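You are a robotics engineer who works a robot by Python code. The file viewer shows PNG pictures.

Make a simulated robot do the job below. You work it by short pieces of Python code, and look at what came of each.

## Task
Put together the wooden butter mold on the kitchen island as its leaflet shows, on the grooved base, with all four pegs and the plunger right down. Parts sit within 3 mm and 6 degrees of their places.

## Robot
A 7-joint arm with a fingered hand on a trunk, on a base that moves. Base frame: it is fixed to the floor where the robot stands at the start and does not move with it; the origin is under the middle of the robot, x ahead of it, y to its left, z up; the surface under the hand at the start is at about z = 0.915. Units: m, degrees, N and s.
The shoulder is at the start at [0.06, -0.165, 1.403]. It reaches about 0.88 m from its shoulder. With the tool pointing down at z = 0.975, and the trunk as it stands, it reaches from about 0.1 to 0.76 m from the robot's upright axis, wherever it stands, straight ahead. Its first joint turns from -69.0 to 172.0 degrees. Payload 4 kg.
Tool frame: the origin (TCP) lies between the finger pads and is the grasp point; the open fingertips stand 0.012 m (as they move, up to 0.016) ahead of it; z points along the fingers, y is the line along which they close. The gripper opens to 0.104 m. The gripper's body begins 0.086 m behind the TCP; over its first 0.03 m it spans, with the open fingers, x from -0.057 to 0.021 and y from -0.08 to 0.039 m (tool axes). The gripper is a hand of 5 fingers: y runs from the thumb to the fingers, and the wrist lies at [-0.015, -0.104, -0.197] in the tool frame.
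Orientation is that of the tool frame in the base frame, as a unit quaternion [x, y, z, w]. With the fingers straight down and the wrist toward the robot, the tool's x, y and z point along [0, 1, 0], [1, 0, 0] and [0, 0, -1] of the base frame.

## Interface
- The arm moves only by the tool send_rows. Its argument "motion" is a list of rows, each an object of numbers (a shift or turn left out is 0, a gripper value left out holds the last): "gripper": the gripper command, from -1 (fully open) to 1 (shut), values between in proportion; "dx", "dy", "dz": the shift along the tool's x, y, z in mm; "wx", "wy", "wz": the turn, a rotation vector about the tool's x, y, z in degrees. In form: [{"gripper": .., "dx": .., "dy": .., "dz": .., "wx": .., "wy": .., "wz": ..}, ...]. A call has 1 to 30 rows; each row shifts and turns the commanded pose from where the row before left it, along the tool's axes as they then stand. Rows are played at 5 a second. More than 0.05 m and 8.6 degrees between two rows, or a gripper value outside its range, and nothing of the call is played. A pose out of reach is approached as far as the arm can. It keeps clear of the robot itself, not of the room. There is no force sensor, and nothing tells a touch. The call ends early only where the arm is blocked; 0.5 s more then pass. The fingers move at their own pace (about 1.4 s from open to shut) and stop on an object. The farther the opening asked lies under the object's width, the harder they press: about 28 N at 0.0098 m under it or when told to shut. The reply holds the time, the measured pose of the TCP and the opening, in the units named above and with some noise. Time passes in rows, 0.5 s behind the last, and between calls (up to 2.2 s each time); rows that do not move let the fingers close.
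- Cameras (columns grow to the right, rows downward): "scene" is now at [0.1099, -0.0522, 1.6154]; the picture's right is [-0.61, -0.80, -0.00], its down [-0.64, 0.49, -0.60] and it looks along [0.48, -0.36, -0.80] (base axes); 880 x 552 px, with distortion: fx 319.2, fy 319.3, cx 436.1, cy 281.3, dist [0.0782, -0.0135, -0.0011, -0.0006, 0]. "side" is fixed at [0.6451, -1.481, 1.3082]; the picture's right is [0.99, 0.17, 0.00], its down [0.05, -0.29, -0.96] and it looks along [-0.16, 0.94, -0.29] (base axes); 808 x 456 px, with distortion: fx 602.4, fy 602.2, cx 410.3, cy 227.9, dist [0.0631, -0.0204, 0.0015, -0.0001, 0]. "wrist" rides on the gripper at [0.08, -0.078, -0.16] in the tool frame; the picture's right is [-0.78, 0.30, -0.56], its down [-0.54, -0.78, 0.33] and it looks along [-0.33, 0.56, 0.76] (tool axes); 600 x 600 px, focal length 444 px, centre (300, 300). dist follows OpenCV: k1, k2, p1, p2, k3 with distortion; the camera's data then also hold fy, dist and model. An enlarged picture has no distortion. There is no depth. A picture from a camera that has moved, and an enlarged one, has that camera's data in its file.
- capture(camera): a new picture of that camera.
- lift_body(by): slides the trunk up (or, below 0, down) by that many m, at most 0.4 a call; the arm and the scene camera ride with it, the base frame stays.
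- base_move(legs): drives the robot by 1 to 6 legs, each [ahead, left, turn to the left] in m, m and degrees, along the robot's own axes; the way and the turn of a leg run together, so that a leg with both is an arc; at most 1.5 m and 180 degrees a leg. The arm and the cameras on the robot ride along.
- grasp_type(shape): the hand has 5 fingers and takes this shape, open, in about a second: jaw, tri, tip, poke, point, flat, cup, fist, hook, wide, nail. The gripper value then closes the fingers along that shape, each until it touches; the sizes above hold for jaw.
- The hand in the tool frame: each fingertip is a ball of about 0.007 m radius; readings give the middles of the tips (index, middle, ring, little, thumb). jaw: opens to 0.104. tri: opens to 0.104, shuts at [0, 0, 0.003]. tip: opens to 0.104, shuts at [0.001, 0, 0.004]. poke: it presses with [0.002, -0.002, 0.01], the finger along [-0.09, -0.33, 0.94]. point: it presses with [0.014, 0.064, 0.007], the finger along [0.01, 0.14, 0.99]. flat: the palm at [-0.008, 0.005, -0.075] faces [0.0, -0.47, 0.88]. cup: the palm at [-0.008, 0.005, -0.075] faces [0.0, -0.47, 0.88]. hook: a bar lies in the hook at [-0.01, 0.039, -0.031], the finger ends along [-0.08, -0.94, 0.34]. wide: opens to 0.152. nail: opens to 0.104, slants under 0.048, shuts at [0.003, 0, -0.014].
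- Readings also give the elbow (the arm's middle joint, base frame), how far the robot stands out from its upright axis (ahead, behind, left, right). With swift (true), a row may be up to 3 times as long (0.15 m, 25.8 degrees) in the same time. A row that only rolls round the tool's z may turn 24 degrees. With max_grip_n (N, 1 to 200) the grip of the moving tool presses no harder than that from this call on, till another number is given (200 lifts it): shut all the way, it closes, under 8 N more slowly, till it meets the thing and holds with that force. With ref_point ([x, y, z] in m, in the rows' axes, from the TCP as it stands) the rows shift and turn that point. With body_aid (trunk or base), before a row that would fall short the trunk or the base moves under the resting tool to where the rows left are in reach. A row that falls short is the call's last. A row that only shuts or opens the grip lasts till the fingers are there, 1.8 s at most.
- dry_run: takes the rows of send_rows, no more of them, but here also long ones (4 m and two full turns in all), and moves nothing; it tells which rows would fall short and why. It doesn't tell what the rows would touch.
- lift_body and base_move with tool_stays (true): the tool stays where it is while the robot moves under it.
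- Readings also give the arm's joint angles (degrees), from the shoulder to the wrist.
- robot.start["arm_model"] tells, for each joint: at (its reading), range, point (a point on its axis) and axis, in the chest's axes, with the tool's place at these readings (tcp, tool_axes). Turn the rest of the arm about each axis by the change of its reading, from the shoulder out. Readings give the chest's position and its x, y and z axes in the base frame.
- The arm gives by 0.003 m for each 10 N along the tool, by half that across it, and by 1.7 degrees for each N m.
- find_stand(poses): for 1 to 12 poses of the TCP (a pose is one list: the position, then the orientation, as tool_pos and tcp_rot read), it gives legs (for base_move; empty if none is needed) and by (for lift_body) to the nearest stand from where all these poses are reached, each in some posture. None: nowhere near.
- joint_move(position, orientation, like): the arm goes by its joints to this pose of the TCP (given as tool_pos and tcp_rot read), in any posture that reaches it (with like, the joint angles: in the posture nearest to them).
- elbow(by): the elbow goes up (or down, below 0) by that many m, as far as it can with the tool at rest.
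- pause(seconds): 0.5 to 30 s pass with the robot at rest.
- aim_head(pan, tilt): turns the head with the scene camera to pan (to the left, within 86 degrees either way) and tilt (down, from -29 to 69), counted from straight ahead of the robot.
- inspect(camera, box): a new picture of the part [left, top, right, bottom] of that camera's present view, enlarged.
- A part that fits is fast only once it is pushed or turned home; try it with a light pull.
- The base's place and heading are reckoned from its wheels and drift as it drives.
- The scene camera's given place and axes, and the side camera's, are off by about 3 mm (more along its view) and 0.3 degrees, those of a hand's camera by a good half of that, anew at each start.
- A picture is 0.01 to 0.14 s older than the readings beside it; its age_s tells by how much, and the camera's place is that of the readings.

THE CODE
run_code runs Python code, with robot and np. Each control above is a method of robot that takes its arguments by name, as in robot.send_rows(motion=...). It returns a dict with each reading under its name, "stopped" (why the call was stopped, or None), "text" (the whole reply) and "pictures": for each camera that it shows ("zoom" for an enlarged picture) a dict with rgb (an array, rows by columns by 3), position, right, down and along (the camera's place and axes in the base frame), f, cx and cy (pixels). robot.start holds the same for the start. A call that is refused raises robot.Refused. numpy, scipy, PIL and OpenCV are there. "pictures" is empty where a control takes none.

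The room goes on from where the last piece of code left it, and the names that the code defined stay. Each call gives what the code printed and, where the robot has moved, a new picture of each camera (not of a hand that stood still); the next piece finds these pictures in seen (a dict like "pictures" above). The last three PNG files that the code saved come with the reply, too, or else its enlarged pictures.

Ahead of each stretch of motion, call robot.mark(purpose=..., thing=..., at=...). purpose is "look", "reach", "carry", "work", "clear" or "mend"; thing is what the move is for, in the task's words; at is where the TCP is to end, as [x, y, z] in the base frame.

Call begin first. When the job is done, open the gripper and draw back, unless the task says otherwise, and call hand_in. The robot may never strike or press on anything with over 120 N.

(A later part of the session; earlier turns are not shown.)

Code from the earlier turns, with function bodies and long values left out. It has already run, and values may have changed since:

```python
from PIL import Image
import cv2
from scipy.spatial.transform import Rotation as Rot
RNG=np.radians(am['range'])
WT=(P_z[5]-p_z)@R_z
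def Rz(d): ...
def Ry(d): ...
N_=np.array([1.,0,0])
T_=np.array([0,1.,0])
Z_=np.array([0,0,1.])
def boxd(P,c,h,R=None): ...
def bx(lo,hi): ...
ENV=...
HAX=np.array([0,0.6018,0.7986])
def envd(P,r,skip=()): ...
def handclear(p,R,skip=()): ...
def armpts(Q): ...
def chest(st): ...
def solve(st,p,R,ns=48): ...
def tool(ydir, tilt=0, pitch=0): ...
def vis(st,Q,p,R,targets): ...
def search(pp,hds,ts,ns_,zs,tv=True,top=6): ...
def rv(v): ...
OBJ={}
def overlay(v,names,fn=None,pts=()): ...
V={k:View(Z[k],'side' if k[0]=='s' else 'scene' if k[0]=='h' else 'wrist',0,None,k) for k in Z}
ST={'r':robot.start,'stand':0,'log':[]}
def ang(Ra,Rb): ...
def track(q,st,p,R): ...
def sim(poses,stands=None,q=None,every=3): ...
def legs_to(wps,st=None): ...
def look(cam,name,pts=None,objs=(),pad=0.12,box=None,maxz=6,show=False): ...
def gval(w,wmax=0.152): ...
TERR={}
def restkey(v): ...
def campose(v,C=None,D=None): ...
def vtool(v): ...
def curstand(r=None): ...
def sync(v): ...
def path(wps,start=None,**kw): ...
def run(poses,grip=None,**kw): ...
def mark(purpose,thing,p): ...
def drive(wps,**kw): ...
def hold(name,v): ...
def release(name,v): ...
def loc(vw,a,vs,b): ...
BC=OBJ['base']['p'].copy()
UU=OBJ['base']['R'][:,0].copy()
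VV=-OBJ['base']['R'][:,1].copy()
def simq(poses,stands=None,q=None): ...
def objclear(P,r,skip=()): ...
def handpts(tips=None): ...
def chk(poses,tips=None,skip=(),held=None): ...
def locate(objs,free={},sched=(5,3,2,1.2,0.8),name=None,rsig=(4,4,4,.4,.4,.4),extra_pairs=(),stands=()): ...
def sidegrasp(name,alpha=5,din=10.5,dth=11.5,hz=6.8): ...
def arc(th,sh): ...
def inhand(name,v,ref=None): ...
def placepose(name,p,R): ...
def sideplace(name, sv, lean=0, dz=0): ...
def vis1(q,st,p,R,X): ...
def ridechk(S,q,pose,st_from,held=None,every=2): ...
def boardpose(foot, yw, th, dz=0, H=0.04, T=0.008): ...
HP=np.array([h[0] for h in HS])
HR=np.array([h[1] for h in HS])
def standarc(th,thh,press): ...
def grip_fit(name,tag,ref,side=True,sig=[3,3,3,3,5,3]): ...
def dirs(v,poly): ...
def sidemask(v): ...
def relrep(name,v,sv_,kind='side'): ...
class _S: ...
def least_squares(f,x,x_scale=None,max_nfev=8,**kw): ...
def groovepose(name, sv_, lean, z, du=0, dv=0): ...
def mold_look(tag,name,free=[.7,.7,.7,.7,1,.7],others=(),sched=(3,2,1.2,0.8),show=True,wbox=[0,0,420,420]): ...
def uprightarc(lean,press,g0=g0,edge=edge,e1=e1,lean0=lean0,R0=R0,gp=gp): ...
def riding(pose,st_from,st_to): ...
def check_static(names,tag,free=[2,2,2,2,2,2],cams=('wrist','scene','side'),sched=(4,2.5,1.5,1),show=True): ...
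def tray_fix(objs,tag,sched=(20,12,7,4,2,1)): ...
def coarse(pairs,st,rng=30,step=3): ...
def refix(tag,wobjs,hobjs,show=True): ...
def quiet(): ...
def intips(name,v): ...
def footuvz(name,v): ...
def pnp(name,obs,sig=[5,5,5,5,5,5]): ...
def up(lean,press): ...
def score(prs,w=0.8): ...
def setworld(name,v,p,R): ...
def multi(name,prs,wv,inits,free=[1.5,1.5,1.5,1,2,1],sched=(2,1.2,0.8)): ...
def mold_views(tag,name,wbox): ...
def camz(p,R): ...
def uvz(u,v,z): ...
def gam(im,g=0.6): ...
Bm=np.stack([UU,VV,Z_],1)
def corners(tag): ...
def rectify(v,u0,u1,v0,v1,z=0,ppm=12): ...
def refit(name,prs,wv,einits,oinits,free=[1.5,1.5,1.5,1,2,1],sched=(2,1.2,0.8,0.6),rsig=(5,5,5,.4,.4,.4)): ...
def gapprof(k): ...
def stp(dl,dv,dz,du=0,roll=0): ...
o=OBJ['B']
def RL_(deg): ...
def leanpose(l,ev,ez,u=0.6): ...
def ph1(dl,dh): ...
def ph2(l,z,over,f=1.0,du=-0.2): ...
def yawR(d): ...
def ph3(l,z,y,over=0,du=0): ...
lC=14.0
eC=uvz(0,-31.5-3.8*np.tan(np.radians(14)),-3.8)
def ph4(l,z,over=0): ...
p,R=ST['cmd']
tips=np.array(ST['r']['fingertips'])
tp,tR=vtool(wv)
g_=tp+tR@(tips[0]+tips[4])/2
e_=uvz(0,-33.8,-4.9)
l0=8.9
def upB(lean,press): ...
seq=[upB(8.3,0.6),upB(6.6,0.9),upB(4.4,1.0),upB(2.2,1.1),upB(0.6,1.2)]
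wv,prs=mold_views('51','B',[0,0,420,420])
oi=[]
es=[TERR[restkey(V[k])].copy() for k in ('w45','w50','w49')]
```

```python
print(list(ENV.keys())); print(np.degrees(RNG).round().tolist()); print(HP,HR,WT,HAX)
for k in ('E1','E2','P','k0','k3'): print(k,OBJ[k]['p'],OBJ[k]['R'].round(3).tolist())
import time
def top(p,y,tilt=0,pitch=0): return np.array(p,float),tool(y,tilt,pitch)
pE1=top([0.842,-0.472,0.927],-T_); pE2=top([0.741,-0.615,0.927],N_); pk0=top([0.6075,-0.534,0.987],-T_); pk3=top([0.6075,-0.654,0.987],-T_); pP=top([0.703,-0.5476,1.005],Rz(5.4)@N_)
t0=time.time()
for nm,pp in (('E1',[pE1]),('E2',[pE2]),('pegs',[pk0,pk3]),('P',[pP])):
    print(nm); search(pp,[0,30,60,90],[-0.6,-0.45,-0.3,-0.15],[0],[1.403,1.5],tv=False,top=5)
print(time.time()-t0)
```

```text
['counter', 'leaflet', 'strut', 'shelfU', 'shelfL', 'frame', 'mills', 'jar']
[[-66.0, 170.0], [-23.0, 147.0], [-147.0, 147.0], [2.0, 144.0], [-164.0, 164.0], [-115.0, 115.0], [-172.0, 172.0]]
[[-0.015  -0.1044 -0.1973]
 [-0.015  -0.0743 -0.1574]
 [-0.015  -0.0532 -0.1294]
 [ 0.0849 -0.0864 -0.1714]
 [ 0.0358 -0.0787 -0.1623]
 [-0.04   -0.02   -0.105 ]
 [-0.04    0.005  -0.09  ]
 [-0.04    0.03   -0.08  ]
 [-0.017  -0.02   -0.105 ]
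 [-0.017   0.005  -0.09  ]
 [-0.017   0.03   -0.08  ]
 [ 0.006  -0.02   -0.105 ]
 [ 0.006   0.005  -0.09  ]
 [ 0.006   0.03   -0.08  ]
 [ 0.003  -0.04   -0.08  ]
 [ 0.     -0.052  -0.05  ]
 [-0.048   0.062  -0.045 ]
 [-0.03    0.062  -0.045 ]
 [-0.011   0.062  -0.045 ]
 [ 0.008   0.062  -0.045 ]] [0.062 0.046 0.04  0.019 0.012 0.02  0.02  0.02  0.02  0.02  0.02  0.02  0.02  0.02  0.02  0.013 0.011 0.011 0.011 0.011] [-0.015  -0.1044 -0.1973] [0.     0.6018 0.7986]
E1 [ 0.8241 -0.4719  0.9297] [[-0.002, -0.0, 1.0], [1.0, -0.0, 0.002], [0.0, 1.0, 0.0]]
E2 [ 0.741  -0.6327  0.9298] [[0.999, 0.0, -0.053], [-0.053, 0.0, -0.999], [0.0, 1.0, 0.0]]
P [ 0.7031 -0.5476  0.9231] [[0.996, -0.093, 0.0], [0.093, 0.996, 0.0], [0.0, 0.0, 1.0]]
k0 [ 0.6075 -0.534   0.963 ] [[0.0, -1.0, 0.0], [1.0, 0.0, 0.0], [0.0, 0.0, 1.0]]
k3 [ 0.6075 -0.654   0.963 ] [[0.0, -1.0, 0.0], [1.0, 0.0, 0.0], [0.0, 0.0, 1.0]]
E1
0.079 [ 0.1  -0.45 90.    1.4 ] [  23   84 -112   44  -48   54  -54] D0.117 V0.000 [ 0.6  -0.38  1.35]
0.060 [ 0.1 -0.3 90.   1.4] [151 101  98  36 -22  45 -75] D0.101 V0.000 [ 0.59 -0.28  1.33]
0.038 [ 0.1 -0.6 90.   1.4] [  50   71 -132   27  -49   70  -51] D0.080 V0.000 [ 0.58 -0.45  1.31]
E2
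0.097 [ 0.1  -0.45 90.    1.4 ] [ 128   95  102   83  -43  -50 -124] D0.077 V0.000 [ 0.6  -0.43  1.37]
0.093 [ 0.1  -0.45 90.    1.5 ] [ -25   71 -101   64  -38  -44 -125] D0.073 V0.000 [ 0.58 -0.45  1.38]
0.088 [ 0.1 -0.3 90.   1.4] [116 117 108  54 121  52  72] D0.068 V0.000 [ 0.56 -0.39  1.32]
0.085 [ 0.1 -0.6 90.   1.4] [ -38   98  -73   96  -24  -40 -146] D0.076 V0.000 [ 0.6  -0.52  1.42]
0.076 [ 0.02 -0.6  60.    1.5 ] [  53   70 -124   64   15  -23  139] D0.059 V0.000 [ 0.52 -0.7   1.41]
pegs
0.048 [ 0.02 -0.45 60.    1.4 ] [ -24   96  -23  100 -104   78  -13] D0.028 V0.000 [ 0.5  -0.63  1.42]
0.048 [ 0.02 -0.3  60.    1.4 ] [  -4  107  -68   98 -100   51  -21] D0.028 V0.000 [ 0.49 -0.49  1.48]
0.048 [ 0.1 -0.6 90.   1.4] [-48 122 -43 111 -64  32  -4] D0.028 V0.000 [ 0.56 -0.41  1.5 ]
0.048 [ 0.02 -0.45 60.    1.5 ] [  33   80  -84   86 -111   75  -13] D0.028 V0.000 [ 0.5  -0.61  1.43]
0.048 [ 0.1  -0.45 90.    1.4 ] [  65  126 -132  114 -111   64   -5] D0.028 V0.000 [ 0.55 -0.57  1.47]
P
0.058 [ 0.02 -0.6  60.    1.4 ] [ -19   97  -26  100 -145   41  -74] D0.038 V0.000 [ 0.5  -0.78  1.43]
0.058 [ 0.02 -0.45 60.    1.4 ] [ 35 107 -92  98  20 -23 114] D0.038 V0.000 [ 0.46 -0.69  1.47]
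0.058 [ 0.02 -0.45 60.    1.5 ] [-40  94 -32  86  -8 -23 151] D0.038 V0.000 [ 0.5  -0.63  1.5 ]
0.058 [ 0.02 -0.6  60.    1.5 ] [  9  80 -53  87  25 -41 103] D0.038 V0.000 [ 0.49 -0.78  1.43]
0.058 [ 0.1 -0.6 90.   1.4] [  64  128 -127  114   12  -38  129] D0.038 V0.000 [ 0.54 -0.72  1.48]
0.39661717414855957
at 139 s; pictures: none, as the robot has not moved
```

```python
EL=[top(uvz(111,0,42),UU),top(uvz(67,0,42),UU)]; ER=[top(uvz(-111,0,42),-UU),top(uvz(-67,0,42),-UU)]
KLp=[top(uvz(81,s*40,85),UU) for s in (-1,1)]; KLm=[top(uvz(81,s*40,85),-UU) for s in (-1,1)]; KR=[top(uvz(-81,s*40,85),-UU) for s in (-1,1)]
hds=[-30,0,20,40,60,90]; ts=[0.0,0.15,0.3,0.45,0.6,0.75]
for nm,pp in (('EL',EL),('ER',ER),('KL+',KLp),('KL-',KLm),('KR',KR)):
    print(nm); search(pp,hds,ts,[0,0.1],[1.3,1.403,1.5],tv=True,top=6)
print('common peg stand'); 
for nm,pp in (('KL+',KLp),('KL-',KLm),('KR',KR)):
    print(nm); search(pp+[pk0,pk3],[0,30,60,75,90,105],[-0.45,-0.35,-0.25,-0.15,-0.05,0.05],[0],[1.2,1.3,1.403,1.5],tv=False,top=3)
```

```text
EL
0.101 [ 0.04  0.6  20.    1.4 ] [ 64  68 -97  62 -39  44  97] D0.119 V0.088 [0.38 0.22 1.34]
0.101 [0.1 0.6 0.  1.4] [  36   37  -29   67 -102   73  114] D0.108 V0.086 [0.34 0.24 1.19]
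0.101 [ 0.04  0.6  20.    1.3 ] [ 23  57  -6  73 -94  79 121] D0.102 V0.101 [0.34 0.23 1.14]
0.101 [ 0.01  0.6  40.    1.3 ] [-17  61  39  69 -90  80 115] D0.121 V0.069 [0.34 0.26 1.15]
0.101 [ 0.01  0.45 40.    1.4 ] [ 54  81 -90  74 -40  30 110] D0.092 V0.068 [0.42 0.14 1.36]
0.100 [0.   0.45 0.   1.3 ] [  57   17  -35   52 -112   76  126] D0.081 V0.075 [0.34 0.19 1.14]
ER
0.111 [ 0.    0.45 90.    1.3 ] [ 123   83   85   79   42   41 -113] D0.121 V0.079 [0.51 0.53 1.31]
0.111 [ 0.1  0.6 90.   1.3] [ 122  104   72   75 -108  -44   37] D0.121 V0.071 [0.59 0.57 1.25]
0.107 [ 0.1   0.45 90.    1.3 ] [ 132   79   78  101   58   28 -135] D0.121 V0.067 [0.6  0.54 1.33]
0.100 [ 0.1  0.6 90.   1.4] [ 139  113   61   64   70   38 -133] D0.121 V0.060 [0.57 0.55 1.3 ]
0.099 [ 0.   0.3 90.   1.3] [  73   55  116   93   66   58 -116] D0.121 V0.062 [0.46 0.53 1.24]
0.099 [ 0.1  0.3 90.   1.3] [  80   50  116  114   76   48 -131] D0.121 V0.069 [0.54 0.56 1.26]
KL+
0.101 [ 0.04  0.6  20.    1.3 ] [ 73  86 -86  87 -58  54 119] D0.090 V0.098 [0.31 0.16 1.29]
0.101 [0.1 0.6 0.  1.4] [  27   43  -20   84 -102   78  122] D0.101 V0.102 [0.29 0.21 1.18]
0.101 [ 0.04  0.45 20.    1.5 ] [  69   60 -111   78  -48   21  115] D0.094 V0.064 [0.41 0.11 1.43]
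0.101 [ 0.01  0.45 40.    1.3 ] [ 10 107 -43  98 -36  30 119] D0.101 V0.075 [0.37 0.11 1.39]
0.101 [ 0.01  0.45 40.    1.5 ] [-11  70 -15  78 -70  35 120] D0.098 V0.072 [0.36 0.12 1.38]
0.101 [ 0.04  0.6  20.    1.4 ] [ 43  79 -66  79 -55  46 109] D0.109 V0.088 [0.32 0.18 1.35]
KL-
0.119 [ 0.1  0.6 90.   1.3] [  88   70  106  101 -113  -47   45] D0.243 V0.086 [0.59 0.76 1.29]
0.101 [ 0.1  0.6 90.   1.4] [ 120   80  100   93   38   25 -109] D0.243 V0.066 [0.6  0.69 1.42]
0.100 [ 0.1   0.45 90.    1.3 ] [  51   37  108  111   87   84 -129] D0.201 V0.060 [0.48 0.71 1.13]
0.097 [ 0.1   0.75 90.    1.3 ] [  96   95   98   78 -117  -46   43] D0.243 V0.103 [0.6  0.76 1.29]
0.096 [ 0.    0.45 90.    1.3 ] [  56   49  107   87   79   82 -115] D0.227 V0.056 [0.43 0.68 1.18]
0.092 [ 0.1  0.6 90.   1.5] [135  92  99  81   1  20 -73] D0.243 V0.053 [0.6  0.64 1.47]
KR
0.134 [ 0.1  0.6 90.   1.3] [  96   94   98   91 -106  -42   27] D0.166 V0.094 [0.6  0.62 1.29]
0.120 [ 0.1  0.6 90.   1.4] [ 133  101   72   83 -108  -32   35] D0.166 V0.080 [0.6  0.6  1.35]
0.116 [ 0.    0.45 90.    1.3 ] [  84   71  108   93   64   51 -128] D0.166 V0.082 [0.49 0.6  1.28]
0.112 [ 0.1   0.45 90.    1.4 ] [ 119   79  101  105   60   18 -132] D0.166 V0.074 [0.6  0.55 1.42]
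0.104 [ 0.1   0.45 90.    1.3 ] [ 107   69   93  113 -109  -36   34] D0.166 V0.088 [0.59 0.61 1.33]
0.099 [ 0.   0.3 90.   1.3] [  55   42  107  103   83   81 -124] D0.166 V0.059 [0.4  0.55 1.16]
common peg stand
KL+
0.048 [ 0.06 -0.25 75.    1.3 ] [ 94   3 120  48  97  45 125] D0.079 V0.000 [0.35 0.08 1.31]
0.048 [ 0.06 -0.15 75.    1.3 ] [ 53   3  48  76 -14 -85 -41] D0.064 V0.000 [0.33 0.13 1.11]
0.048 [ 0.06 -0.15 75.    1.4 ] [ 48   1  56  68 -13 -71 -46] D0.058 V0.000 [0.32 0.11 1.19]
KL-
0.011 [ 0.1  -0.05 90.    1.3 ] [100  20 126  56  33  93 -38] D0.152 V0.000 [0.4  0.32 1.34]
0.011 [ 0.1  -0.05 90.    1.2 ] [114  20 127  58  21  99 -36] D0.117 V0.000 [0.4  0.3  1.32]
KR
0.048 [ 0.06 -0.15 75.    1.3 ] [ 97  -2 120  65  42  93 -43] D0.156 V0.000 [0.32 0.19 1.33]
0.048 [ 0.06 -0.15 75.    1.4 ] [ 85   1 122  55  49  89 -39] D0.151 V0.000 [0.34 0.18 1.37]
0.048 [ 0.1  -0.25 90.    1.4 ] [ 83  14 123  45  52  95 -30] D0.107 V0.000 [0.37 0.13 1.35]
at 139 s; pictures: none, as the robot has not moved
```

```python
def dirv(d): return Rz(d)@N_
def SUpose(n,t,yw,tilt=82): return np.array([n,t,0.915+0.0555]),tool(dirv(yw-90),-tilt)
p_,R_=SUpose(0.45,0.3,90); print(R_.round(2))
def stands(hds,ts,ns_,zs):
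    for hd in hds:
        nmax=min(0.1,0.35-0.24*(abs(np.cos(np.radians(hd)))+abs(np.sin(np.radians(hd)))))
        for t in ts:
            for n in ns_:
                for z in zs: yield (nmax-n,t,hd,z)
def b3(st,p,R,tg=None,skipc=False):
    s=solve(st,p,R)
    if s is None: return -1,None
    Q,D,S,jm,el=s; sc=np.minimum(np.minimum(D+0.05,S+0.02),np.minimum(jm/300,np.degrees(Q[:,3]-np.radians(12))/400))
    if tg is not None: sc=np.minimum(sc,vis(st,Q,p,R,tg)+0.04)
    i=sc.argmax(); return sc[i],np.degrees(Q[i]).round().astype(int)
t0=time.time()
for nm,EE,sy in (('EL',EL,1),('ER',ER,-1)):
    res=[]
    for st in stands([0,20,40,60,90],[0.15,0.3,0.45,0.6],[0,0.08],[1.25,1.33,1.403]):
        e=[b3(st,p,R,[p*[1,1,0]+[0,0,0.95]]) for p,R in EE]; se=min(a[0] for a in e)
        if se<0.06: continue
        for (n,t) in ((0.44,0.3),(0.46,0.42),(0.55,0.46),(0.42,0.2),(0.68,0.46)):
            for yw in (20,45,67,90,110):
                a=b3(st,*SUpose(n,t,yw)); 
                if a[0]<0.04: continue
                b=b3(st,*top([n,t,0.957],sy*dirv(yw)))
                res.append((min(a[0],b[0],se),st,(n,t,yw),a[1],b[1],e[0][1]))
    res.sort(key=lambda a:-a[0]); print(nm,len(res))
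    for r_ in res[:14]: print('%.3f'%r_[0],np.round(r_[1],2),r_[2],r_[3],r_[4],r_[5])
print(time.time()-t0)
```

```text
[[ 0.    1.    0.  ]
 [ 0.14  0.    0.99]
 [ 0.99  0.   -0.14]]
EL 1800
0.102 [0.1 0.6 0.  1.4] (0.42, 0.2, 20) [-17  71 -62  97 105  79  58] [-12  98 -49 110 105   8 -27] [  75   49 -109   67  -44   41  103]
0.096 [0.02 0.6  0.   1.25] (0.42, 0.2, 45) [-29  20  43 108 106 -40  12] [-23  63  29 105 -87  73 134] [  92   41 -111   54  -41   58  109]
0.096 [-0.04  0.45 20.    1.33] (0.42, 0.2, 45) [  29   84 -110  110  110   83   58] [-20 114 -39 115  77  11   9] [  81   50 -105   55  -46   45  117]
0.096 [0.1 0.6 0.  1.4] (0.42, 0.2, 45) [  17   76 -103   84   87   79   78] [  5  94 -58 101 -19  19  75] [  75   49 -109   67  -44   41  103]
0.096 [0.1  0.6  0.   1.33] (0.42, 0.2, 45) [  4  88 -86  98  85  75  76] [ -8 109 -48 109   5  21  60] [ 46  47 -43  75 -90  70 123]
0.096 [0.1  0.6  0.   1.25] (0.42, 0.2, 45) [-26 104 -60 112  90  81  76] [ 11 118 -56 115 -11  27  81] [ 52  50 -43  80 -88  77 130]
0.094 [ 0.04  0.6  20.    1.4 ] (0.42, 0.2, 45) [-30  74 -62  78  95  87  83] [-23 105 -61  95  59  37  17] [ 64  68 -97  62 -39  44  97]
0.089 [-0.04  0.6  20.    1.25] (0.42, 0.2, 45) [-17 103 -75 102 106  86  86] [ 59 115 -91  99 -39  39 107] [  92   61 -114   48  -37   62  103]
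0.089 [ 0.04  0.45 20.    1.4 ] (0.42, 0.2, 45) [-26  69 -60  99  96  83  58] [-38 107 -38 117 105  24 -28] [  77   57 -113   73  -47   29  118]
0.088 [0.02 0.45 0.   1.4 ] (0.42, 0.2, 45) [-33  20   8  98 -16  21 120] [ -12   31    9  110 -123   72  137] [  78   23 -115   47  -36   39  109]
0.088 [-0.04  0.6  20.    1.25] (0.42, 0.2, 20) [  33  101 -111  118  127   84   64] [108  26 113 109 111  82  40] [  92   61 -114   48  -37   62  103]
0.088 [-0.07  0.3  40.    1.4 ] (0.42, 0.2, 45) [-29  60 -43 103 110  82  45] [-32 102 -36 116 -40 -24 133] [  77   54 -119   48  -25   33  111]
0.088 [0.02 0.45 0.   1.4 ] (0.42, 0.2, 20) [  3  56 -73 104 113  81  33] [  64   76 -112  118   14  -28   68] [  78   23 -115   47  -36   39  109]
0.087 [ 0.04  0.6  20.    1.4 ] (0.44, 0.3, 20) [-36  61 -40 102 111  86  48] [-33 106 -44 117 127  32 -29] [ 64  68 -97  62 -39  44  97]
ER 1324
0.085 [0.1 0.6 0.  1.4] (0.44, 0.3, 20) [ -1  63 -78 104 109  86  43] [  77   56 -118  100  -88   87   25] [  82   52 -121   76 -110   83  -34]
0.085 [0.1 0.6 0.  1.4] (0.42, 0.2, 20) [-17  71 -62  97 105  79  58] [  73   68 -113   96  -95   88   11] [  82   52 -121   76 -110   83  -34]
0.084 [0.02 0.45 0.   1.4 ] (0.44, 0.3, 20) [ 12  43 -82 102 116  88  23] [  77   30 -114   83  -77   89   32] [  80   29 -117   60 -102   90  -30]
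0.084 [0.02 0.6  0.   1.4 ] (0.42, 0.2, 45) [-23  18  33  80 129 -44 -25] [  81   57 -122   89 -102   87   -7] [  71   40  -98   50 -118   87  -49]
0.084 [ 0.04  0.6  20.    1.4 ] (0.44, 0.3, 20) [-36  61 -40 102 111  86  48] [ 56  77 -95  97 -89  88  20] [  37   10   61   71  117   86 -110]
0.084 [ 0.04  0.6  20.    1.4 ] (0.42, 0.2, 45) [-30  74 -62  78  95  87  83] [  23   87  -68  101 -108   84   -5] [  37   10   61   71  117   86 -110]
0.084 [0.02 0.45 0.   1.4 ] (0.42, 0.2, 20) [  3  56 -73 104 113  81  33] [  81   42 -122   88  -79   85   24] [  80   29 -117   60 -102   90  -30]
0.083 [0.02 0.45 0.   1.4 ] (0.42, 0.2, 45) [-33  20   8  98 -16  21 120] [  80   42 -121   95  -94   90   12] [  80   29 -117   60 -102   90  -30]
0.083 [-0.07  0.6  40.    1.25] (0.42, 0.2, 45) [  3  13 119  94  74 -90  10] [  82   22  102   96   65   63 -115] [  56   38   74   57  100   87 -116]
0.083 [ 0.04  0.45 20.    1.4 ] (0.44, 0.3, 20) [-24  43 -46 107 106  88  25] [  68   60 -106  100  -83   86   39] [  78   62 -114   82 -106   89  -20]
0.083 [ 0.04  0.45 20.    1.4 ] (0.42, 0.2, 20) [-36  54 -39 106 107  87  40] [  73   73 -115  103  -86   82   29] [  78   62 -114   82 -106   89  -20]
0.083 [ 0.04  0.45 20.    1.4 ] (0.42, 0.2, 45) [-26  69 -60  99  96  83  58] [  68   71 -111  110 -101   89   18] [  78   62 -114   82 -106   89  -20]
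0.083 [-0.07  0.6  40.    1.25] (0.42, 0.2, 20) [ 19   3 122 112  61 -73  12] [ 89  31 106  85  51  74 -86] [  56   38   74   57  100   87 -116]
0.083 [-0.04  0.6  20.    1.25] (0.42, 0.2, 20) [  33  101 -111  118  127   84   64] [100   8 117  89  37  67 -74] [  63   14   63   61   96   88 -115]
21.649598598480225
at 139 s; pictures: none, as the robot has not moved
```

```python
def evalpath(poses,q,st,verbose=False,skip=()):
    worst=dict(e=0,arm=9,jm=999,selfc=9,hand=9); trav=0; Qs=[]
    for i,(p,R) in enumerate(poses):
        s=st[i] if isinstance(st,list) else st
        qn,e=track(q,s,p,R); trav+=np.degrees(np.abs(qn-q)).max(); q=qn; Qs.append(q)
        worst['e']=max(worst['e'],e)
        P,r,el=armpts(q[None]); c,Rc=chest(s); D=envd(c+P@Rc.T,r); worst['arm']=min(worst['arm'],min(a[0] for a in D.values()))
        S=(np.minimum(boxd(P[:,4:],*bx([-0.25,-0.11,-0.9],[0.0,0.11,0.3])),boxd(P[:,4:],*bx([-0.1,-0.1,-0.16],[0.14,0.1,0.3])))-r[4:]).min()
        worst['selfc']=min(worst['selfc'],S); worst['jm']=min(worst['jm'],np.degrees(np.minimum(q-RNG[:,0],RNG[:,1]-q)).min())
        worst['hand']=min(worst['hand'],handclear(p,R,('counter',))[0])
    return q,worst,trav,Qs
def fmtw(w): return ' '.join('%s %.3f'%(k,v) for k,v in w.items())
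def qd(q): return np.degrees(q).round().astype(int)
q0=np.radians(ST['r']['joint angles']); st0=curstand(); p0,R0_=ST['cmd']
gE1=(np.array([0.8035,-0.472,0.927]),tool(T_,7))
for tS in (-0.42,-0.48,-0.54,-0.6):
  for zS in (1.403,):
    TS=(0.086,tS,90,zS)
    hi=(np.array([0.72,-0.47,1.27]),tool(T_,20))
    HBp=riding(hi,TS,st0)
    P1=path([(p0-0.03*VV+[0,0,0.035],R0_@Ry(8)),HBp],v=0.045,w=8)
    q1,w1,tr1,_=evalpath(P1,q0,st0)
    P2=path([(gE1[0]+[-0.015,0,0.12],tool(T_,10)),gE1],start=hi,v=0.03,w=8)
    q2,w2,tr2,_=evalpath(P2,q1,TS)
    print(tS,HBp[0].round(3),qd(q1),fmtw(w1),'|',qd(q2),fmtw(w2))
```

```text
-0.42 [0.406 0.162 1.27 ] [ -20  126 -130   96   85   96   11] e 0.000 arm 0.089 jm 16.682 selfc 0.223 hand 0.138 | [ -22   70 -126   31  105   81   38] e 0.000 arm 0.055 jm 17.495 selfc 0.236 hand 0.148
-0.48 [0.431 0.217 1.27 ] [ -22  135 -119  102   83   85   14] e 0.000 arm 0.087 jm 11.845 selfc 0.205 hand 0.152 | [ -17   80 -107   42   85   70   34] e 0.000 arm 0.094 jm 14.007 selfc 0.212 hand 0.148
-0.54 [0.457 0.271 1.27 ] [ -23  142 -109  106   82   76   18] e 0.000 arm 0.087 jm 5.440 selfc 0.183 hand 0.160 | [-20  85 -88  49  73  60  35] e 0.000 arm 0.118 jm 7.346 selfc 0.190 hand 0.148
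-0.6 [0.482 0.326 1.27 ] [-20 147 -99 108  80  64  23] e 0.003 arm 0.087 jm 0.000 selfc 0.162 hand 0.165 | [-22  88 -74  52  63  50  39] e 0.000 arm 0.129 jm 1.754 selfc 0.169 hand 0.148
at 139 s; pictures: none, as the robot has not moved
```

```python
TS=(0.086,-0.46,90,1.403)
hi=(np.array([0.73,-0.43,1.26]),tool(T_,20)); HBp=riding(hi,TS,st0)
P1=path([(p0-0.03*VV+[0,0,0.035],R0_@Ry(8)),HBp],v=0.045,w=8); q1,w1,_,_=evalpath(P1,q0,st0)
P2=path([(gE1[0]+[-0.015,0,0.12],tool(T_,10)),gE1],start=hi,v=0.03,w=8); qE1,w2,_,_=evalpath(P2,q1,TS); print(qd(q1),fmtw(w1),qd(qE1),fmtw(w2))
def lin(a,b,n):
    rv_=Rot.from_matrix(b[1]@a[1].T).as_rotvec(); return [(a[0]+(b[0]-a[0])*s,rv(rv_*s)@a[1]) for s in np.linspace(0,1,n+1)[1:]]
def chain(w,step=0.06,deg=15):
    out=[]
    for a,b in zip(w,w[1:]): out+=lin(a,b,max(1,int(np.ceil(max(np.linalg.norm(a[0]-b[0])/step,ang(a[1],b[1])/deg)))))
    return out
def endseq(st,n,t,yw,sy,trav,TSs,tl=0):
    su=SUpose(n,t,yw); d=dirv(yw); e=EL if sy>0 else ER
    start=riding(trav,TSs,st); tg=top([n,t,0.957],sy*d)
    back=(su[0]-0.03*d+[0,0,0.05],su[1]@Ry(-15))
    W1=[start,(su[0]+[0,0,0.10],su[1]@Ry(-10)),su]
    W2=[su,back,(tg[0]+[0,0,0.09],tg[1]),tg]
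    W3=[tg,(tg[0]+[0,0,0.11 if sy<0 else 0.05],tg[1]),(e[0][0]+sy*0.01*UU+[0,0,0.09 if sy<0 else 0.03],e[0][1]),e[0],e[1]]
    return chain(W1),chain(W2),chain(W3)
rng=np.random.default_rng(0)
def trial(qg,g,TSs,sy,y0s,N=250):
    res=[];cache={}
    for _ in range(N):
        y0=rng.choice(y0s); t0_=rng.choice([0,-25]); 
        if (y0,t0_) not in cache:
            trav=(np.array([0.73,TSs[1]+0.02,1.26]),tool(dirv(y0),t0_)); cache[y0,t0_]=(trav,)+evalpath(chain([g,(g[0]+[0,0,0.11],g[1]),trav]),qg,TSs)
        trav,qt,wt,trt,_=cache[y0,t0_]
        hd=rng.uniform(0,90); nmax=min(0.1,0.35-0.24*(abs(np.cos(np.radians(hd)))+abs(np.sin(np.radians(hd)))))
        st=(nmax-rng.uniform(0,0.15),rng.uniform(0.25,0.65),hd,1.403); n,t,yw=rng.uniform(0.40,0.47),rng.uniform(0.2,0.44),rng.uniform(10,100)
        q=qt;W=[wt];tr=trt;Qk=[qd(qt)];ok=True
        for Pp in endseq(st,n,t,yw,sy,trav,TSs):
            q,w,a,_=evalpath(Pp,q,st); W.append(w);tr+=a;Qk.append(qd(q))
            if w['e']>0.002 or w['jm']<3: ok=False;break
        if not ok: continue
        m=dict((k,min(w[k] for w in W)) for k in W[0]); v_=min(vis(st,q[None],*(EL if sy>0 else ER)[1],[uvz(sy*90,-40,45)])[0],0.1)
        sc=min(m['jm']/300,m['arm']+0.045,m['selfc'],m['hand']+0.02)
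        res.append((sc-tr/20000,sc,tr,np.round(st,2),np.round((n,t,yw),2),(y0,t0_),m,v_,Qk))
    res.sort(key=lambda a:-a[0]); return res
t0=time.time(); resL=trial(qE1,gE1,TS,1,[90,60,30,0],N=400); print(time.time()-t0,len(resL))
for a in resL[:8]: print('%.3f trav %d'%(a[1],a[2]),a[3],a[4],a[5],fmtw(a[6]),'vis %.2f'%a[7],*a[8])
```

```text
[ -22  135 -115  102   83   81   16] e 0.000 arm 0.087 jm 11.353 selfc 0.203 hand 0.153 [ -17   77 -115   39   91   74   35] e 0.000 arm 0.082 jm 13.680 selfc 0.211 hand 0.148
31.710947036743164 35
0.055 trav 317 [-0.07  0.5  60.36  1.4 ] [ 0.43  0.44 98.28] (np.int64(90), np.int64(0)) e 0.000 arm 0.010 jm 19.350 selfc 0.228 hand 0.061 vis 0.00 [ -20  128 -117   84   70   92   39] [ -8  75 -94  76  90  95  84] [ -9 105 -72 100  44  33  15] [-33  85 -34  39  17  55  70]
0.044 trav 435 [-0.02  0.49 14.85  1.4 ] [ 0.41  0.35 85.71] (np.int64(90), np.int64(0)) e 0.000 arm 0.010 jm 13.315 selfc 0.179 hand 0.064 vis 0.10 [ -20  128 -117   84   70   92   39] [-21  58 -29  87  25  42 102] [  9  70 -39 105 -85  45 119] [ 46  41 -38  47 -91  65 111]
0.036 trav 323 [-0.02  0.6  44.72  1.4 ] [ 0.46  0.33 73.55] (np.int64(60), np.int64(-25)) e 0.000 arm 0.010 jm 10.682 selfc 0.248 hand 0.041 vis 0.03 [ -18  120 -123   77   79  100   76] [  -5   71 -108   66  106  104   95] [  0 103 -89  90  48  44  18] [-20  82 -23  43 -16  56  76]
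0.038 trav 372 [-0.01  0.55 47.82  1.4 ] [ 0.45  0.38 69.46] (np.int64(30), np.int64(-25)) e 0.000 arm 0.010 jm 11.252 selfc 0.227 hand 0.045 vis 0.01 [ -20  128 -121   96   90   84   87] [   0   73 -108   85  109  104   79] [  2 105 -87 105  67  32   3] [-52  96 -19  57  24  48  60]
0.037 trav 454 [-0.01  0.48  3.62  1.4 ] [ 0.46  0.33 83.19] (np.int64(30), np.int64(-25)) e 0.000 arm 0.010 jm 12.096 selfc 0.165 hand 0.017 vis 0.09 [ -20  128 -121   96   90   84   87] [  4  54 -46  81  15  37 113] [ 53  59 -84  93 -75  43 116] [ 63  32 -76  42 -68  55 109]
0.031 trav 332 [-0.    0.26 78.68  1.4 ] [ 0.45  0.39 96.86] (np.int64(30), np.int64(-25)) e 0.000 arm 0.010 jm 13.174 selfc 0.210 hand 0.011 vis -0.01 [ -20  128 -121   96   90   84   87] [   1   72 -102   94  110  102   69] [  2 104 -81 113  86  25 -13] [ -9 104 -80  81  73  36  37]
0.036 trav 482 [ 0.04  0.37 14.71  1.4 ] [ 0.44  0.26 73.52] (np.int64(30), np.int64(-25)) e 0.000 arm -0.009 jm 11.313 selfc 0.160 hand 0.017 vis 0.07 [ -20  128 -121   96   90   84   87] [ -9  64 -59  99  71  51  61] [  -2   67  -32  116 -107   39  147] [  34   39  -35   76 -107   61  137]
0.029 trav 427 [-0.06  0.36 46.8   1.4 ] [ 0.42  0.37 72.61] (np.int64(0), np.int64(-25)) e 0.000 arm 0.016 jm 8.632 selfc 0.186 hand 0.018 vis 0.08 [ -21  138 -115  113  102   63   97] [ -1  70 -81 100 104  82  54] [-44 102 -18 115 128  12 -51] [ 10  70 -23  61 111 -46 -59]
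at 139 s; pictures: none, as the robot has not moved
```

```python
def nmaxf(hd): return min(0.1,0.35-0.24*(abs(np.cos(np.radians(hd)))+abs(np.sin(np.radians(hd)))))
def evalx(x,qg,g,TSs,sy,cache):
    dn,tt_,hd,n,t,yw,y0,t0_=x; key=(round(y0/10)*10,round(t0_/10)*10)
    if key not in cache:
        trav=(np.array([0.73,TSs[1]+0.02,1.26]),tool(dirv(key[0]),key[1])); cache[key]=(trav,)+evalpath(chain([g,(g[0]+[0,0,0.11],g[1]),trav]),qg,TSs)
    trav,qt,wt,trt,_=cache[key]; st=(nmaxf(hd)-dn,tt_,hd,1.403); q=qt;W=[wt];tr=trt;Qk=[qd(qt)]
    for Pp in endseq(st,n,t,yw,sy,trav,TSs):
        q,w,a,_=evalpath(Pp,q,st); W.append(w);tr+=a;Qk.append(qd(q))
        if w['e']>0.002: return (-1-w['e'],)
    m=dict((k,min(w[k] for w in W)) for k in W[0]); v_=min(vis(st,q[None],*(EL if sy>0 else ER)[1],[uvz(sy*90,-40,45)])[0],0.1)
    su=SUpose(n,t,yw); Pp,rr=handpts([[0.006,0.075,-0.008],[-0.011,0.075,-0.006],[-0.028,0.075,-0.009],[-0.043,0.07,-0.024],[0,-0.072,-0.005]]); oc=objclear(su[0]+Pp@su[1].T,rr)[0]
    sc=min(m['jm']/300,m['arm']+0.05,m['selfc'],m['hand']+0.02,v_+0.04,oc+0.02,(q[3]-np.radians(12))*57.3/500)
    return (sc-tr/15000,sc,tr,np.round(st,3),np.round((n,t,yw),3),key,m,v_,Qk,np.array(x),oc)
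LO=np.array([0,0.2,-10,0.39,0.18,0,-30,-50]);HI=np.array([0.2,0.7,90,0.48,0.45,110,90,0])
def refine(xs,qg,g,TSs,sy,T=50):
    cache={};pop=[evalx(x,qg,g,TSs,sy,cache) for x in xs]; pop=[a for a in pop if len(a)>1]; t0=time.time()
    while time.time()-t0<T:
        i=rng.integers(len(pop)); x=np.clip(pop[i][9]+rng.normal(size=8)*(HI-LO)*rng.choice([0.04,0.1])*(rng.random(8)<0.6),LO,HI); a=evalx(x,qg,g,TSs,sy,cache)
        if a[0]>pop[i][0]: pop[i]=a
    pop.sort(key=lambda a:-a[0])
    for a in pop: print('%.3f trav %d'%(a[1],a[2]),a[3],a[4],a[5],fmtw(a[6]),'vis %.2f obj %.3f'%(a[7],a[10]),*a[8])
    return pop
xs=[[nmaxf(a[3][2])-a[3][0],a[3][1],a[3][2],*a[4],*a[5]] for a in resL[:5]]
popL=refine(xs,qE1,gE1,TS,1,T=70)
```

```text
0.060 trav 314 [-0.013  0.582 45.893  1.403] [  0.441   0.397 110.   ] (40, -20) e 0.000 arm 0.010 jm 18.235 selfc 0.227 hand 0.041 vis 0.02 obj 0.053 [ -20  128 -120   93   85   85   80] [ -9  73 -88  58  64  97  95] [ -6 103 -70  96  10  39  25] [-23  88 -32  50   0  51  71]
0.060 trav 323 [-0.065  0.503 56.35   1.403] [  0.42    0.422 101.924] (80, -10) e 0.000 arm 0.010 jm 19.963 selfc 0.237 hand 0.050 vis 0.02 obj 0.086 [ -19  124 -119   80   71   95   54] [-10  75 -90  74  82  93  85] [-12 105 -68 101  35  33  17] [-41  82  -7  44  -8  51  79]
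0.060 trav 335 [-0.025  0.553 47.169  1.403] [ 0.457  0.39  96.497] (50, -20) e 0.000 arm 0.010 jm 21.788 selfc 0.235 hand 0.041 vis 0.04 obj 0.042 [ -19  125 -121   87   82   90   76] [ -8  75 -90  68  78  93  90] [ -9 103 -67  96  25  35  25] [-38  79   4  52 -29  51  86]
0.054 trav 426 [-0.019  0.502 15.919  1.403] [ 0.397  0.354 89.143] (80, -10) e 0.000 arm 0.010 jm 16.234 selfc 0.179 hand 0.064 vis 0.10 obj 0.087 [ -19  124 -119   80   71   95   54] [-21  62 -34  86  28  47 100] [ -4  68 -25 107 -86  49 115] [ 42  42 -29  50 -96  67 111]
at 139 s; pictures: none, as the robot has not moved
```

```python
tp,tR=vtool(wv); wc=tp+tR@WT
s=look('side','swr',pts=[wc+[0,0,0.09],wc-[0,0,0.09],tp+[0.03,0,0.06],wc-0.1*N_],pad=0.1)
im=gam(s.rgb).copy(); o_,R_=campose(s); c=s.pr(wc,o_,R_); ppm=s.f/((wc-o_)@R_[:,2])
for rr in (0.04,0.05,0.06): cv2.circle(im,(int(c[0]),int(c[1])),int(rr*ppm),(0,255,255),1)
for x in (-0.058,):
    for z in (-0.16,-0.13,-0.1,-0.07,-0.04):
        u=s.pr(tp+tR@np.array([x,-0.0+ (z+0.09)*0.8 if z<-0.09 else 0.03,z]),o_,R_); cv2.circle(im,(int(u[0]),int(u[1])),3,(255,0,255),-1)
Image.fromarray(im).save('swr.png'); print(ppm)
```

```text
2243.6689240155756
at 139 s; pictures: swr.png
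```

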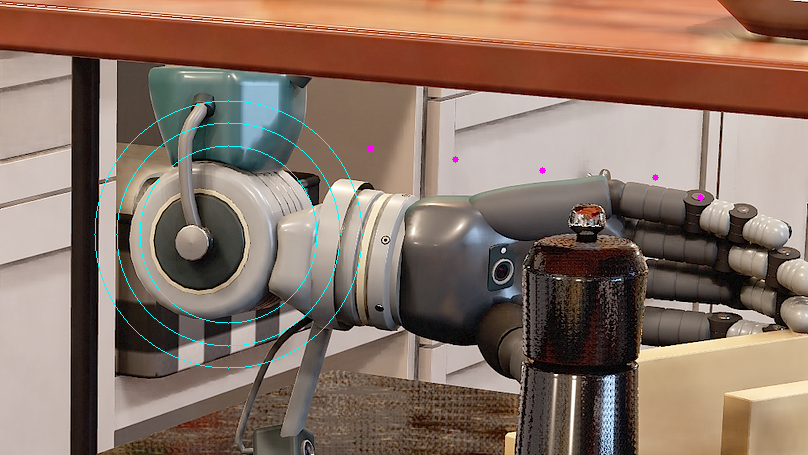

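```python
release('B',wv); sync(wv); print(((OBJ['B']['p']-BC)@Bm*1e3).round(1))
OPENW=[[0.006,0.078,-0.008],[-0.011,0.078,-0.006],[-0.028,0.078,-0.009],[-0.043,0.073,-0.026],[0,-0.075,-0.005]]
TS=(0.075,-0.46,90,1.403); st0=curstand(); p0,R0_=ST['cmd']; q0=np.radians(ST['r']['joint angles'])
hi=(np.array([0.73,-0.42,1.26]),tool(T_,20)); HBp=riding(hi,TS,st0)
PW=path([(p0-0.012*VV+[0,0,0.012],R0_@Ry(1.5)),(p0-0.05*VV+[0,0,0.06],R0_@Ry(14)),HBp],v=0.045,w=8)
print(len(PW)); chk(PW,tips=OPENW); qW=sim(PW,every=4)
BK=[(-0.22,-0.15,65),TS[:3]]; L,S=legs_to(BK); print(L); ridechk(S,qW,HBp,st0)
```

```text
sync [0.5974 0.2747 0.9993] terr [ 1.89 -1.95  2.28  0.15  0.4  -0.2 ]
[  0.1 -39.9  34.8]
10
0:B14 1:B42 2:B73 3:B108 4:shelfU138 5:shelfU127 6:shelfU120 7:shelfU115 8:shelfU117 9:shelfU119
0 [0.585 0.28  1.013] [-13  88 -82  83 142  83 -73] e0.000 arm 0.082 counter hand 0.166 shelfL [0.33 0.31 1.37]
4 [0.514 0.289 1.128] [-18 121 -92 112 127  72 -40] e0.000 arm 0.176 shelfU hand 0.164 shelfU [0.32 0.38 1.55]
8 [0.466 0.243 1.248] [ -21  136 -111  103   86   76   14] e0.000 arm 0.185 frame hand 0.158 shelfU [0.29 0.42 1.62]
9 [0.463 0.235 1.26 ] [ -21  136 -113  100   83   79   18] e0.000 arm 0.175 frame hand 0.161 shelfU [0.29 0.42 1.62]
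[[-0.5974, -0.1986, -0.02], [-0.2407, -0.3579, 25.0]]
arm frame132 frame94 frame135 frame219 leaflet273 leaflet256 leaflet224 leaflet209 leaflet214 leaflet241
0:shelfU88 1:shelfU87 2:frame65 3:frame32 4:frame5 5:frame45 6:shelfU76 7:shelfU93 8:leaflet98 9:leaflet97 10:leaflet82 11:leaflet72 12:leaflet69 13:leaflet68 14:leaflet80 15:leaflet102 16:leaflet130 17:leaflet162 18:leaflet192 19:shelfU198
foot 0.315
at 139 s; pictures: none, as the robot has not moved
```

```python
hi=(np.array([0.715,-0.42,1.26]),tool(T_,20)); HBp=riding(hi,TS,st0)
PW=path([(p0-0.012*VV+[0,0,0.012],R0_@Ry(1.5)),(p0-0.05*VV+[0,0,0.06],R0_@Ry(14)),HBp],v=0.045,w=8); qW=simq(PW); print(qd(qW))
BK=[(-0.31,-0.15,65),TS[:3]]; L,S=legs_to(BK); ridechk(S,qW,HBp,st0)
mark('clear','side board',HBp[0])
r=run([(p0+[0,0,0.0006],R0_)],gval(0.14))
r=run(PW,gval(0.143))
vs=check_static(['B','A'],'52')
```

```text
[ -21  137 -113  103   83   79   16]
arm frame152 frame133 frame184 frame272 leaflet336 leaflet316 leaflet258 leaflet219 leaflet209 leaflet231
0:shelfU105 1:shelfU107 2:shelfU82 3:frame75 4:frame64 5:frame90 6:shelfU121 7:shelfU144 8:leaflet168 9:leaflet178 10:leaflet144 11:leaflet113 12:leaflet88 13:leaflet73 14:leaflet69 15:leaflet74 16:leaflet98 17:leaflet134 18:leaflet171 19:shelfU198
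foot 0.315
t 140.4 stop None tcp [0.5967 0.2735 0.9983] err mm [-0.8 -1.2 -1.6] deg [-0.15  0.31 -0.32] w 0.1407
   q [-12.2, 84.5, -81.5, 78.6, 142.0, 83.7, -75.3] arm 0.062 counter elbow [0.328 0.31  1.351] stand [-0.148  0.475 65.022  1.402]
t 143.0 stop None tcp [0.4478 0.2401 1.2602] err mm [-1.5 -1.3  0.6] deg [-0.33  0.12 -0.4 ] w 0.1425
   q [-21.6, 139.0, -113.1, 107.2, 83.1, 78.1, 13.4] arm 0.204 frame elbow [0.277 0.434 1.633] stand [-0.148  0.475 65.022  1.403]
B uvz [ -0.2 -39.9  34.8] X [1.    0.006 0.002] Z [-0.002  0.004  1.   ]
A uvz [-0.4 40.2 35.1] X [ 1.     0.01  -0.001] Z [0.001 0.004 1.   ]
at 143 s; pictures: scene, wrist, side, wr52.png, sc52.png, si52.png
```

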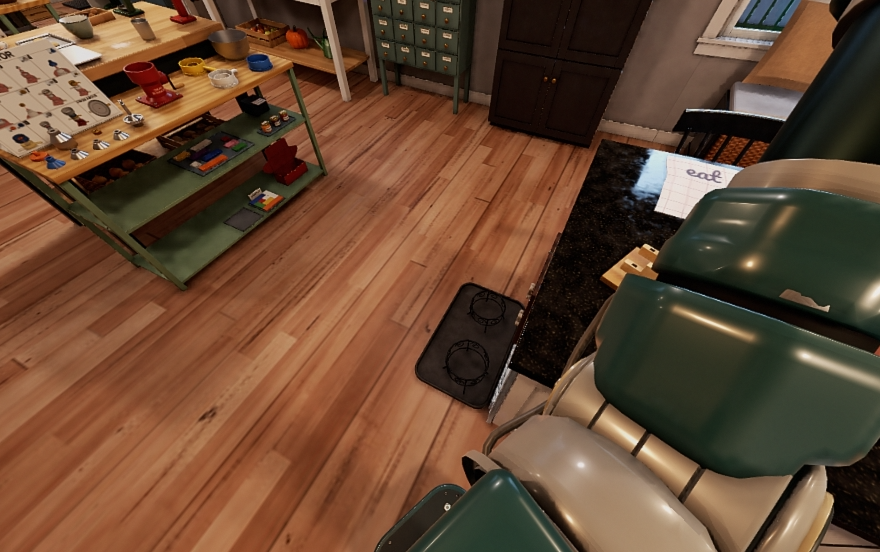

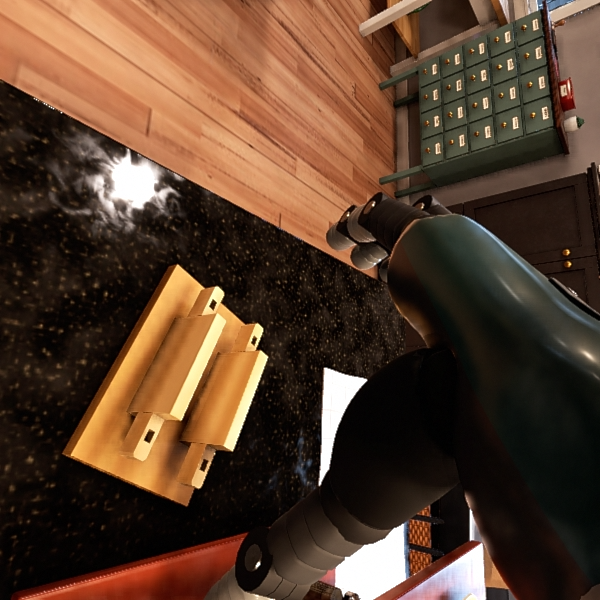

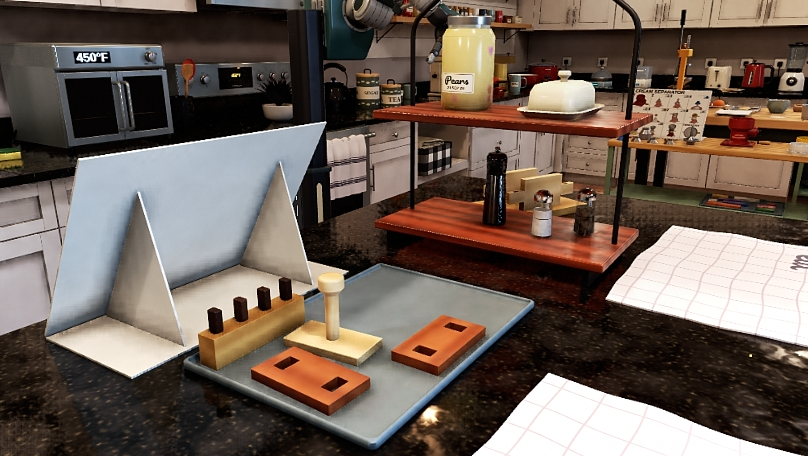

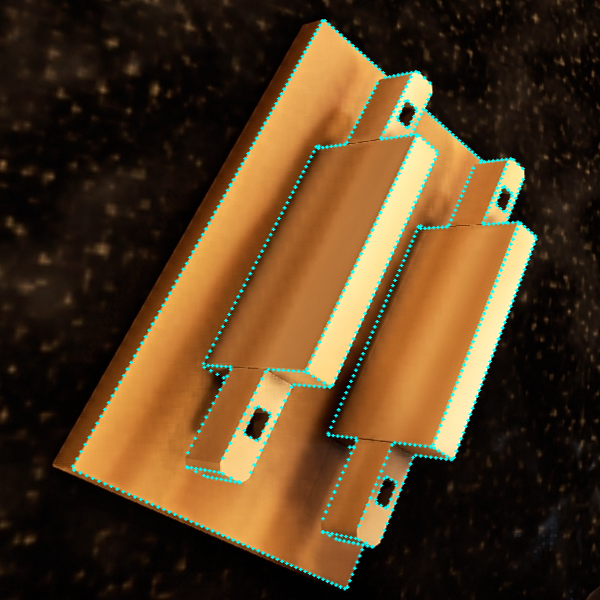

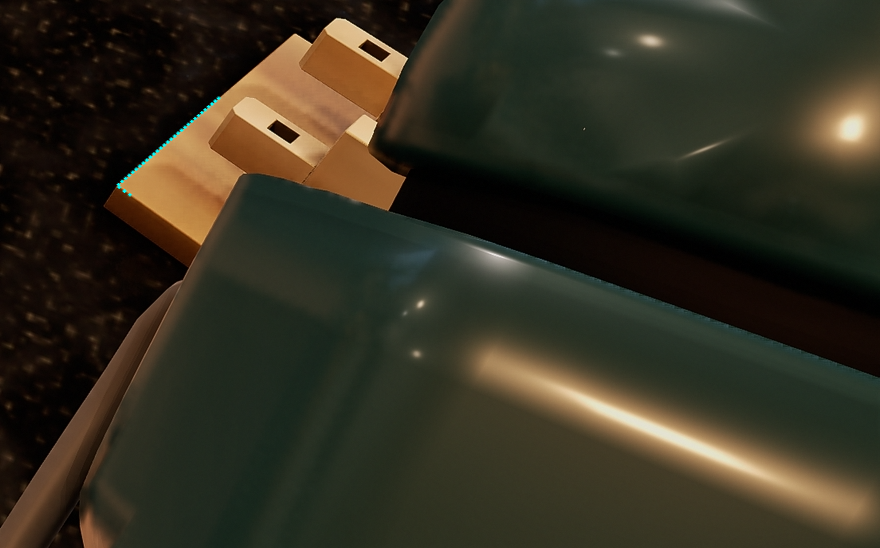

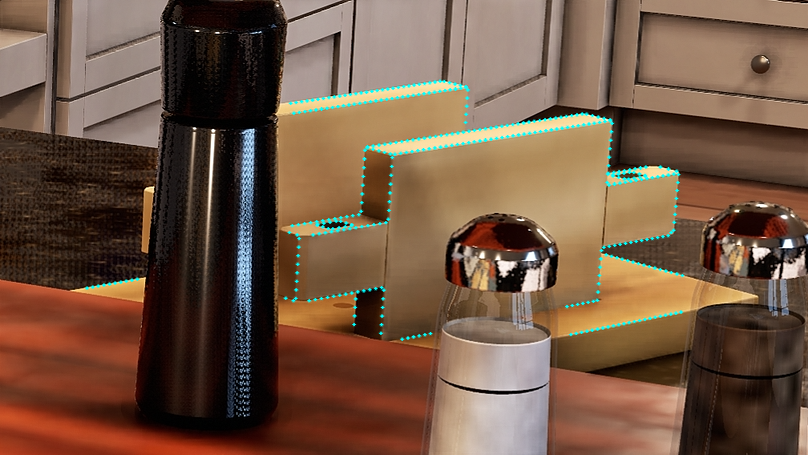

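```python
mark('reach','end board',hi[0])
r=drive(BK)
wv=refix('53',['E1','P','E2'],None)
```

```text
legs [[-0.6351, -0.1173, 0.0], [-0.2211, -0.4465, 25.0]]
t 150.9 stop None tcp [ 0.7162 -0.3933  1.2576] err mm [0. 0. 0.] deg [0. 0. 0.] w 0.1425
   q [-21.5, 139.0, -113.1, 107.3, 83.1, 78.2, 13.4] arm 0.239 frame elbow [ 0.489 -0.301  1.632] stand [ 0.091 -0.452 91.398  1.402]
w53/E1:230,0.14
sync [ 0.7139 -0.4127  1.2589] terr [-0.23  0.58  1.26  0.14  0.14 -0.27]
[ -6.99 -22.06  -2.17] [ 0.088 -0.466 90.868  1.402]
at 151 s; pictures: scene, wrist, side, o1.png
```

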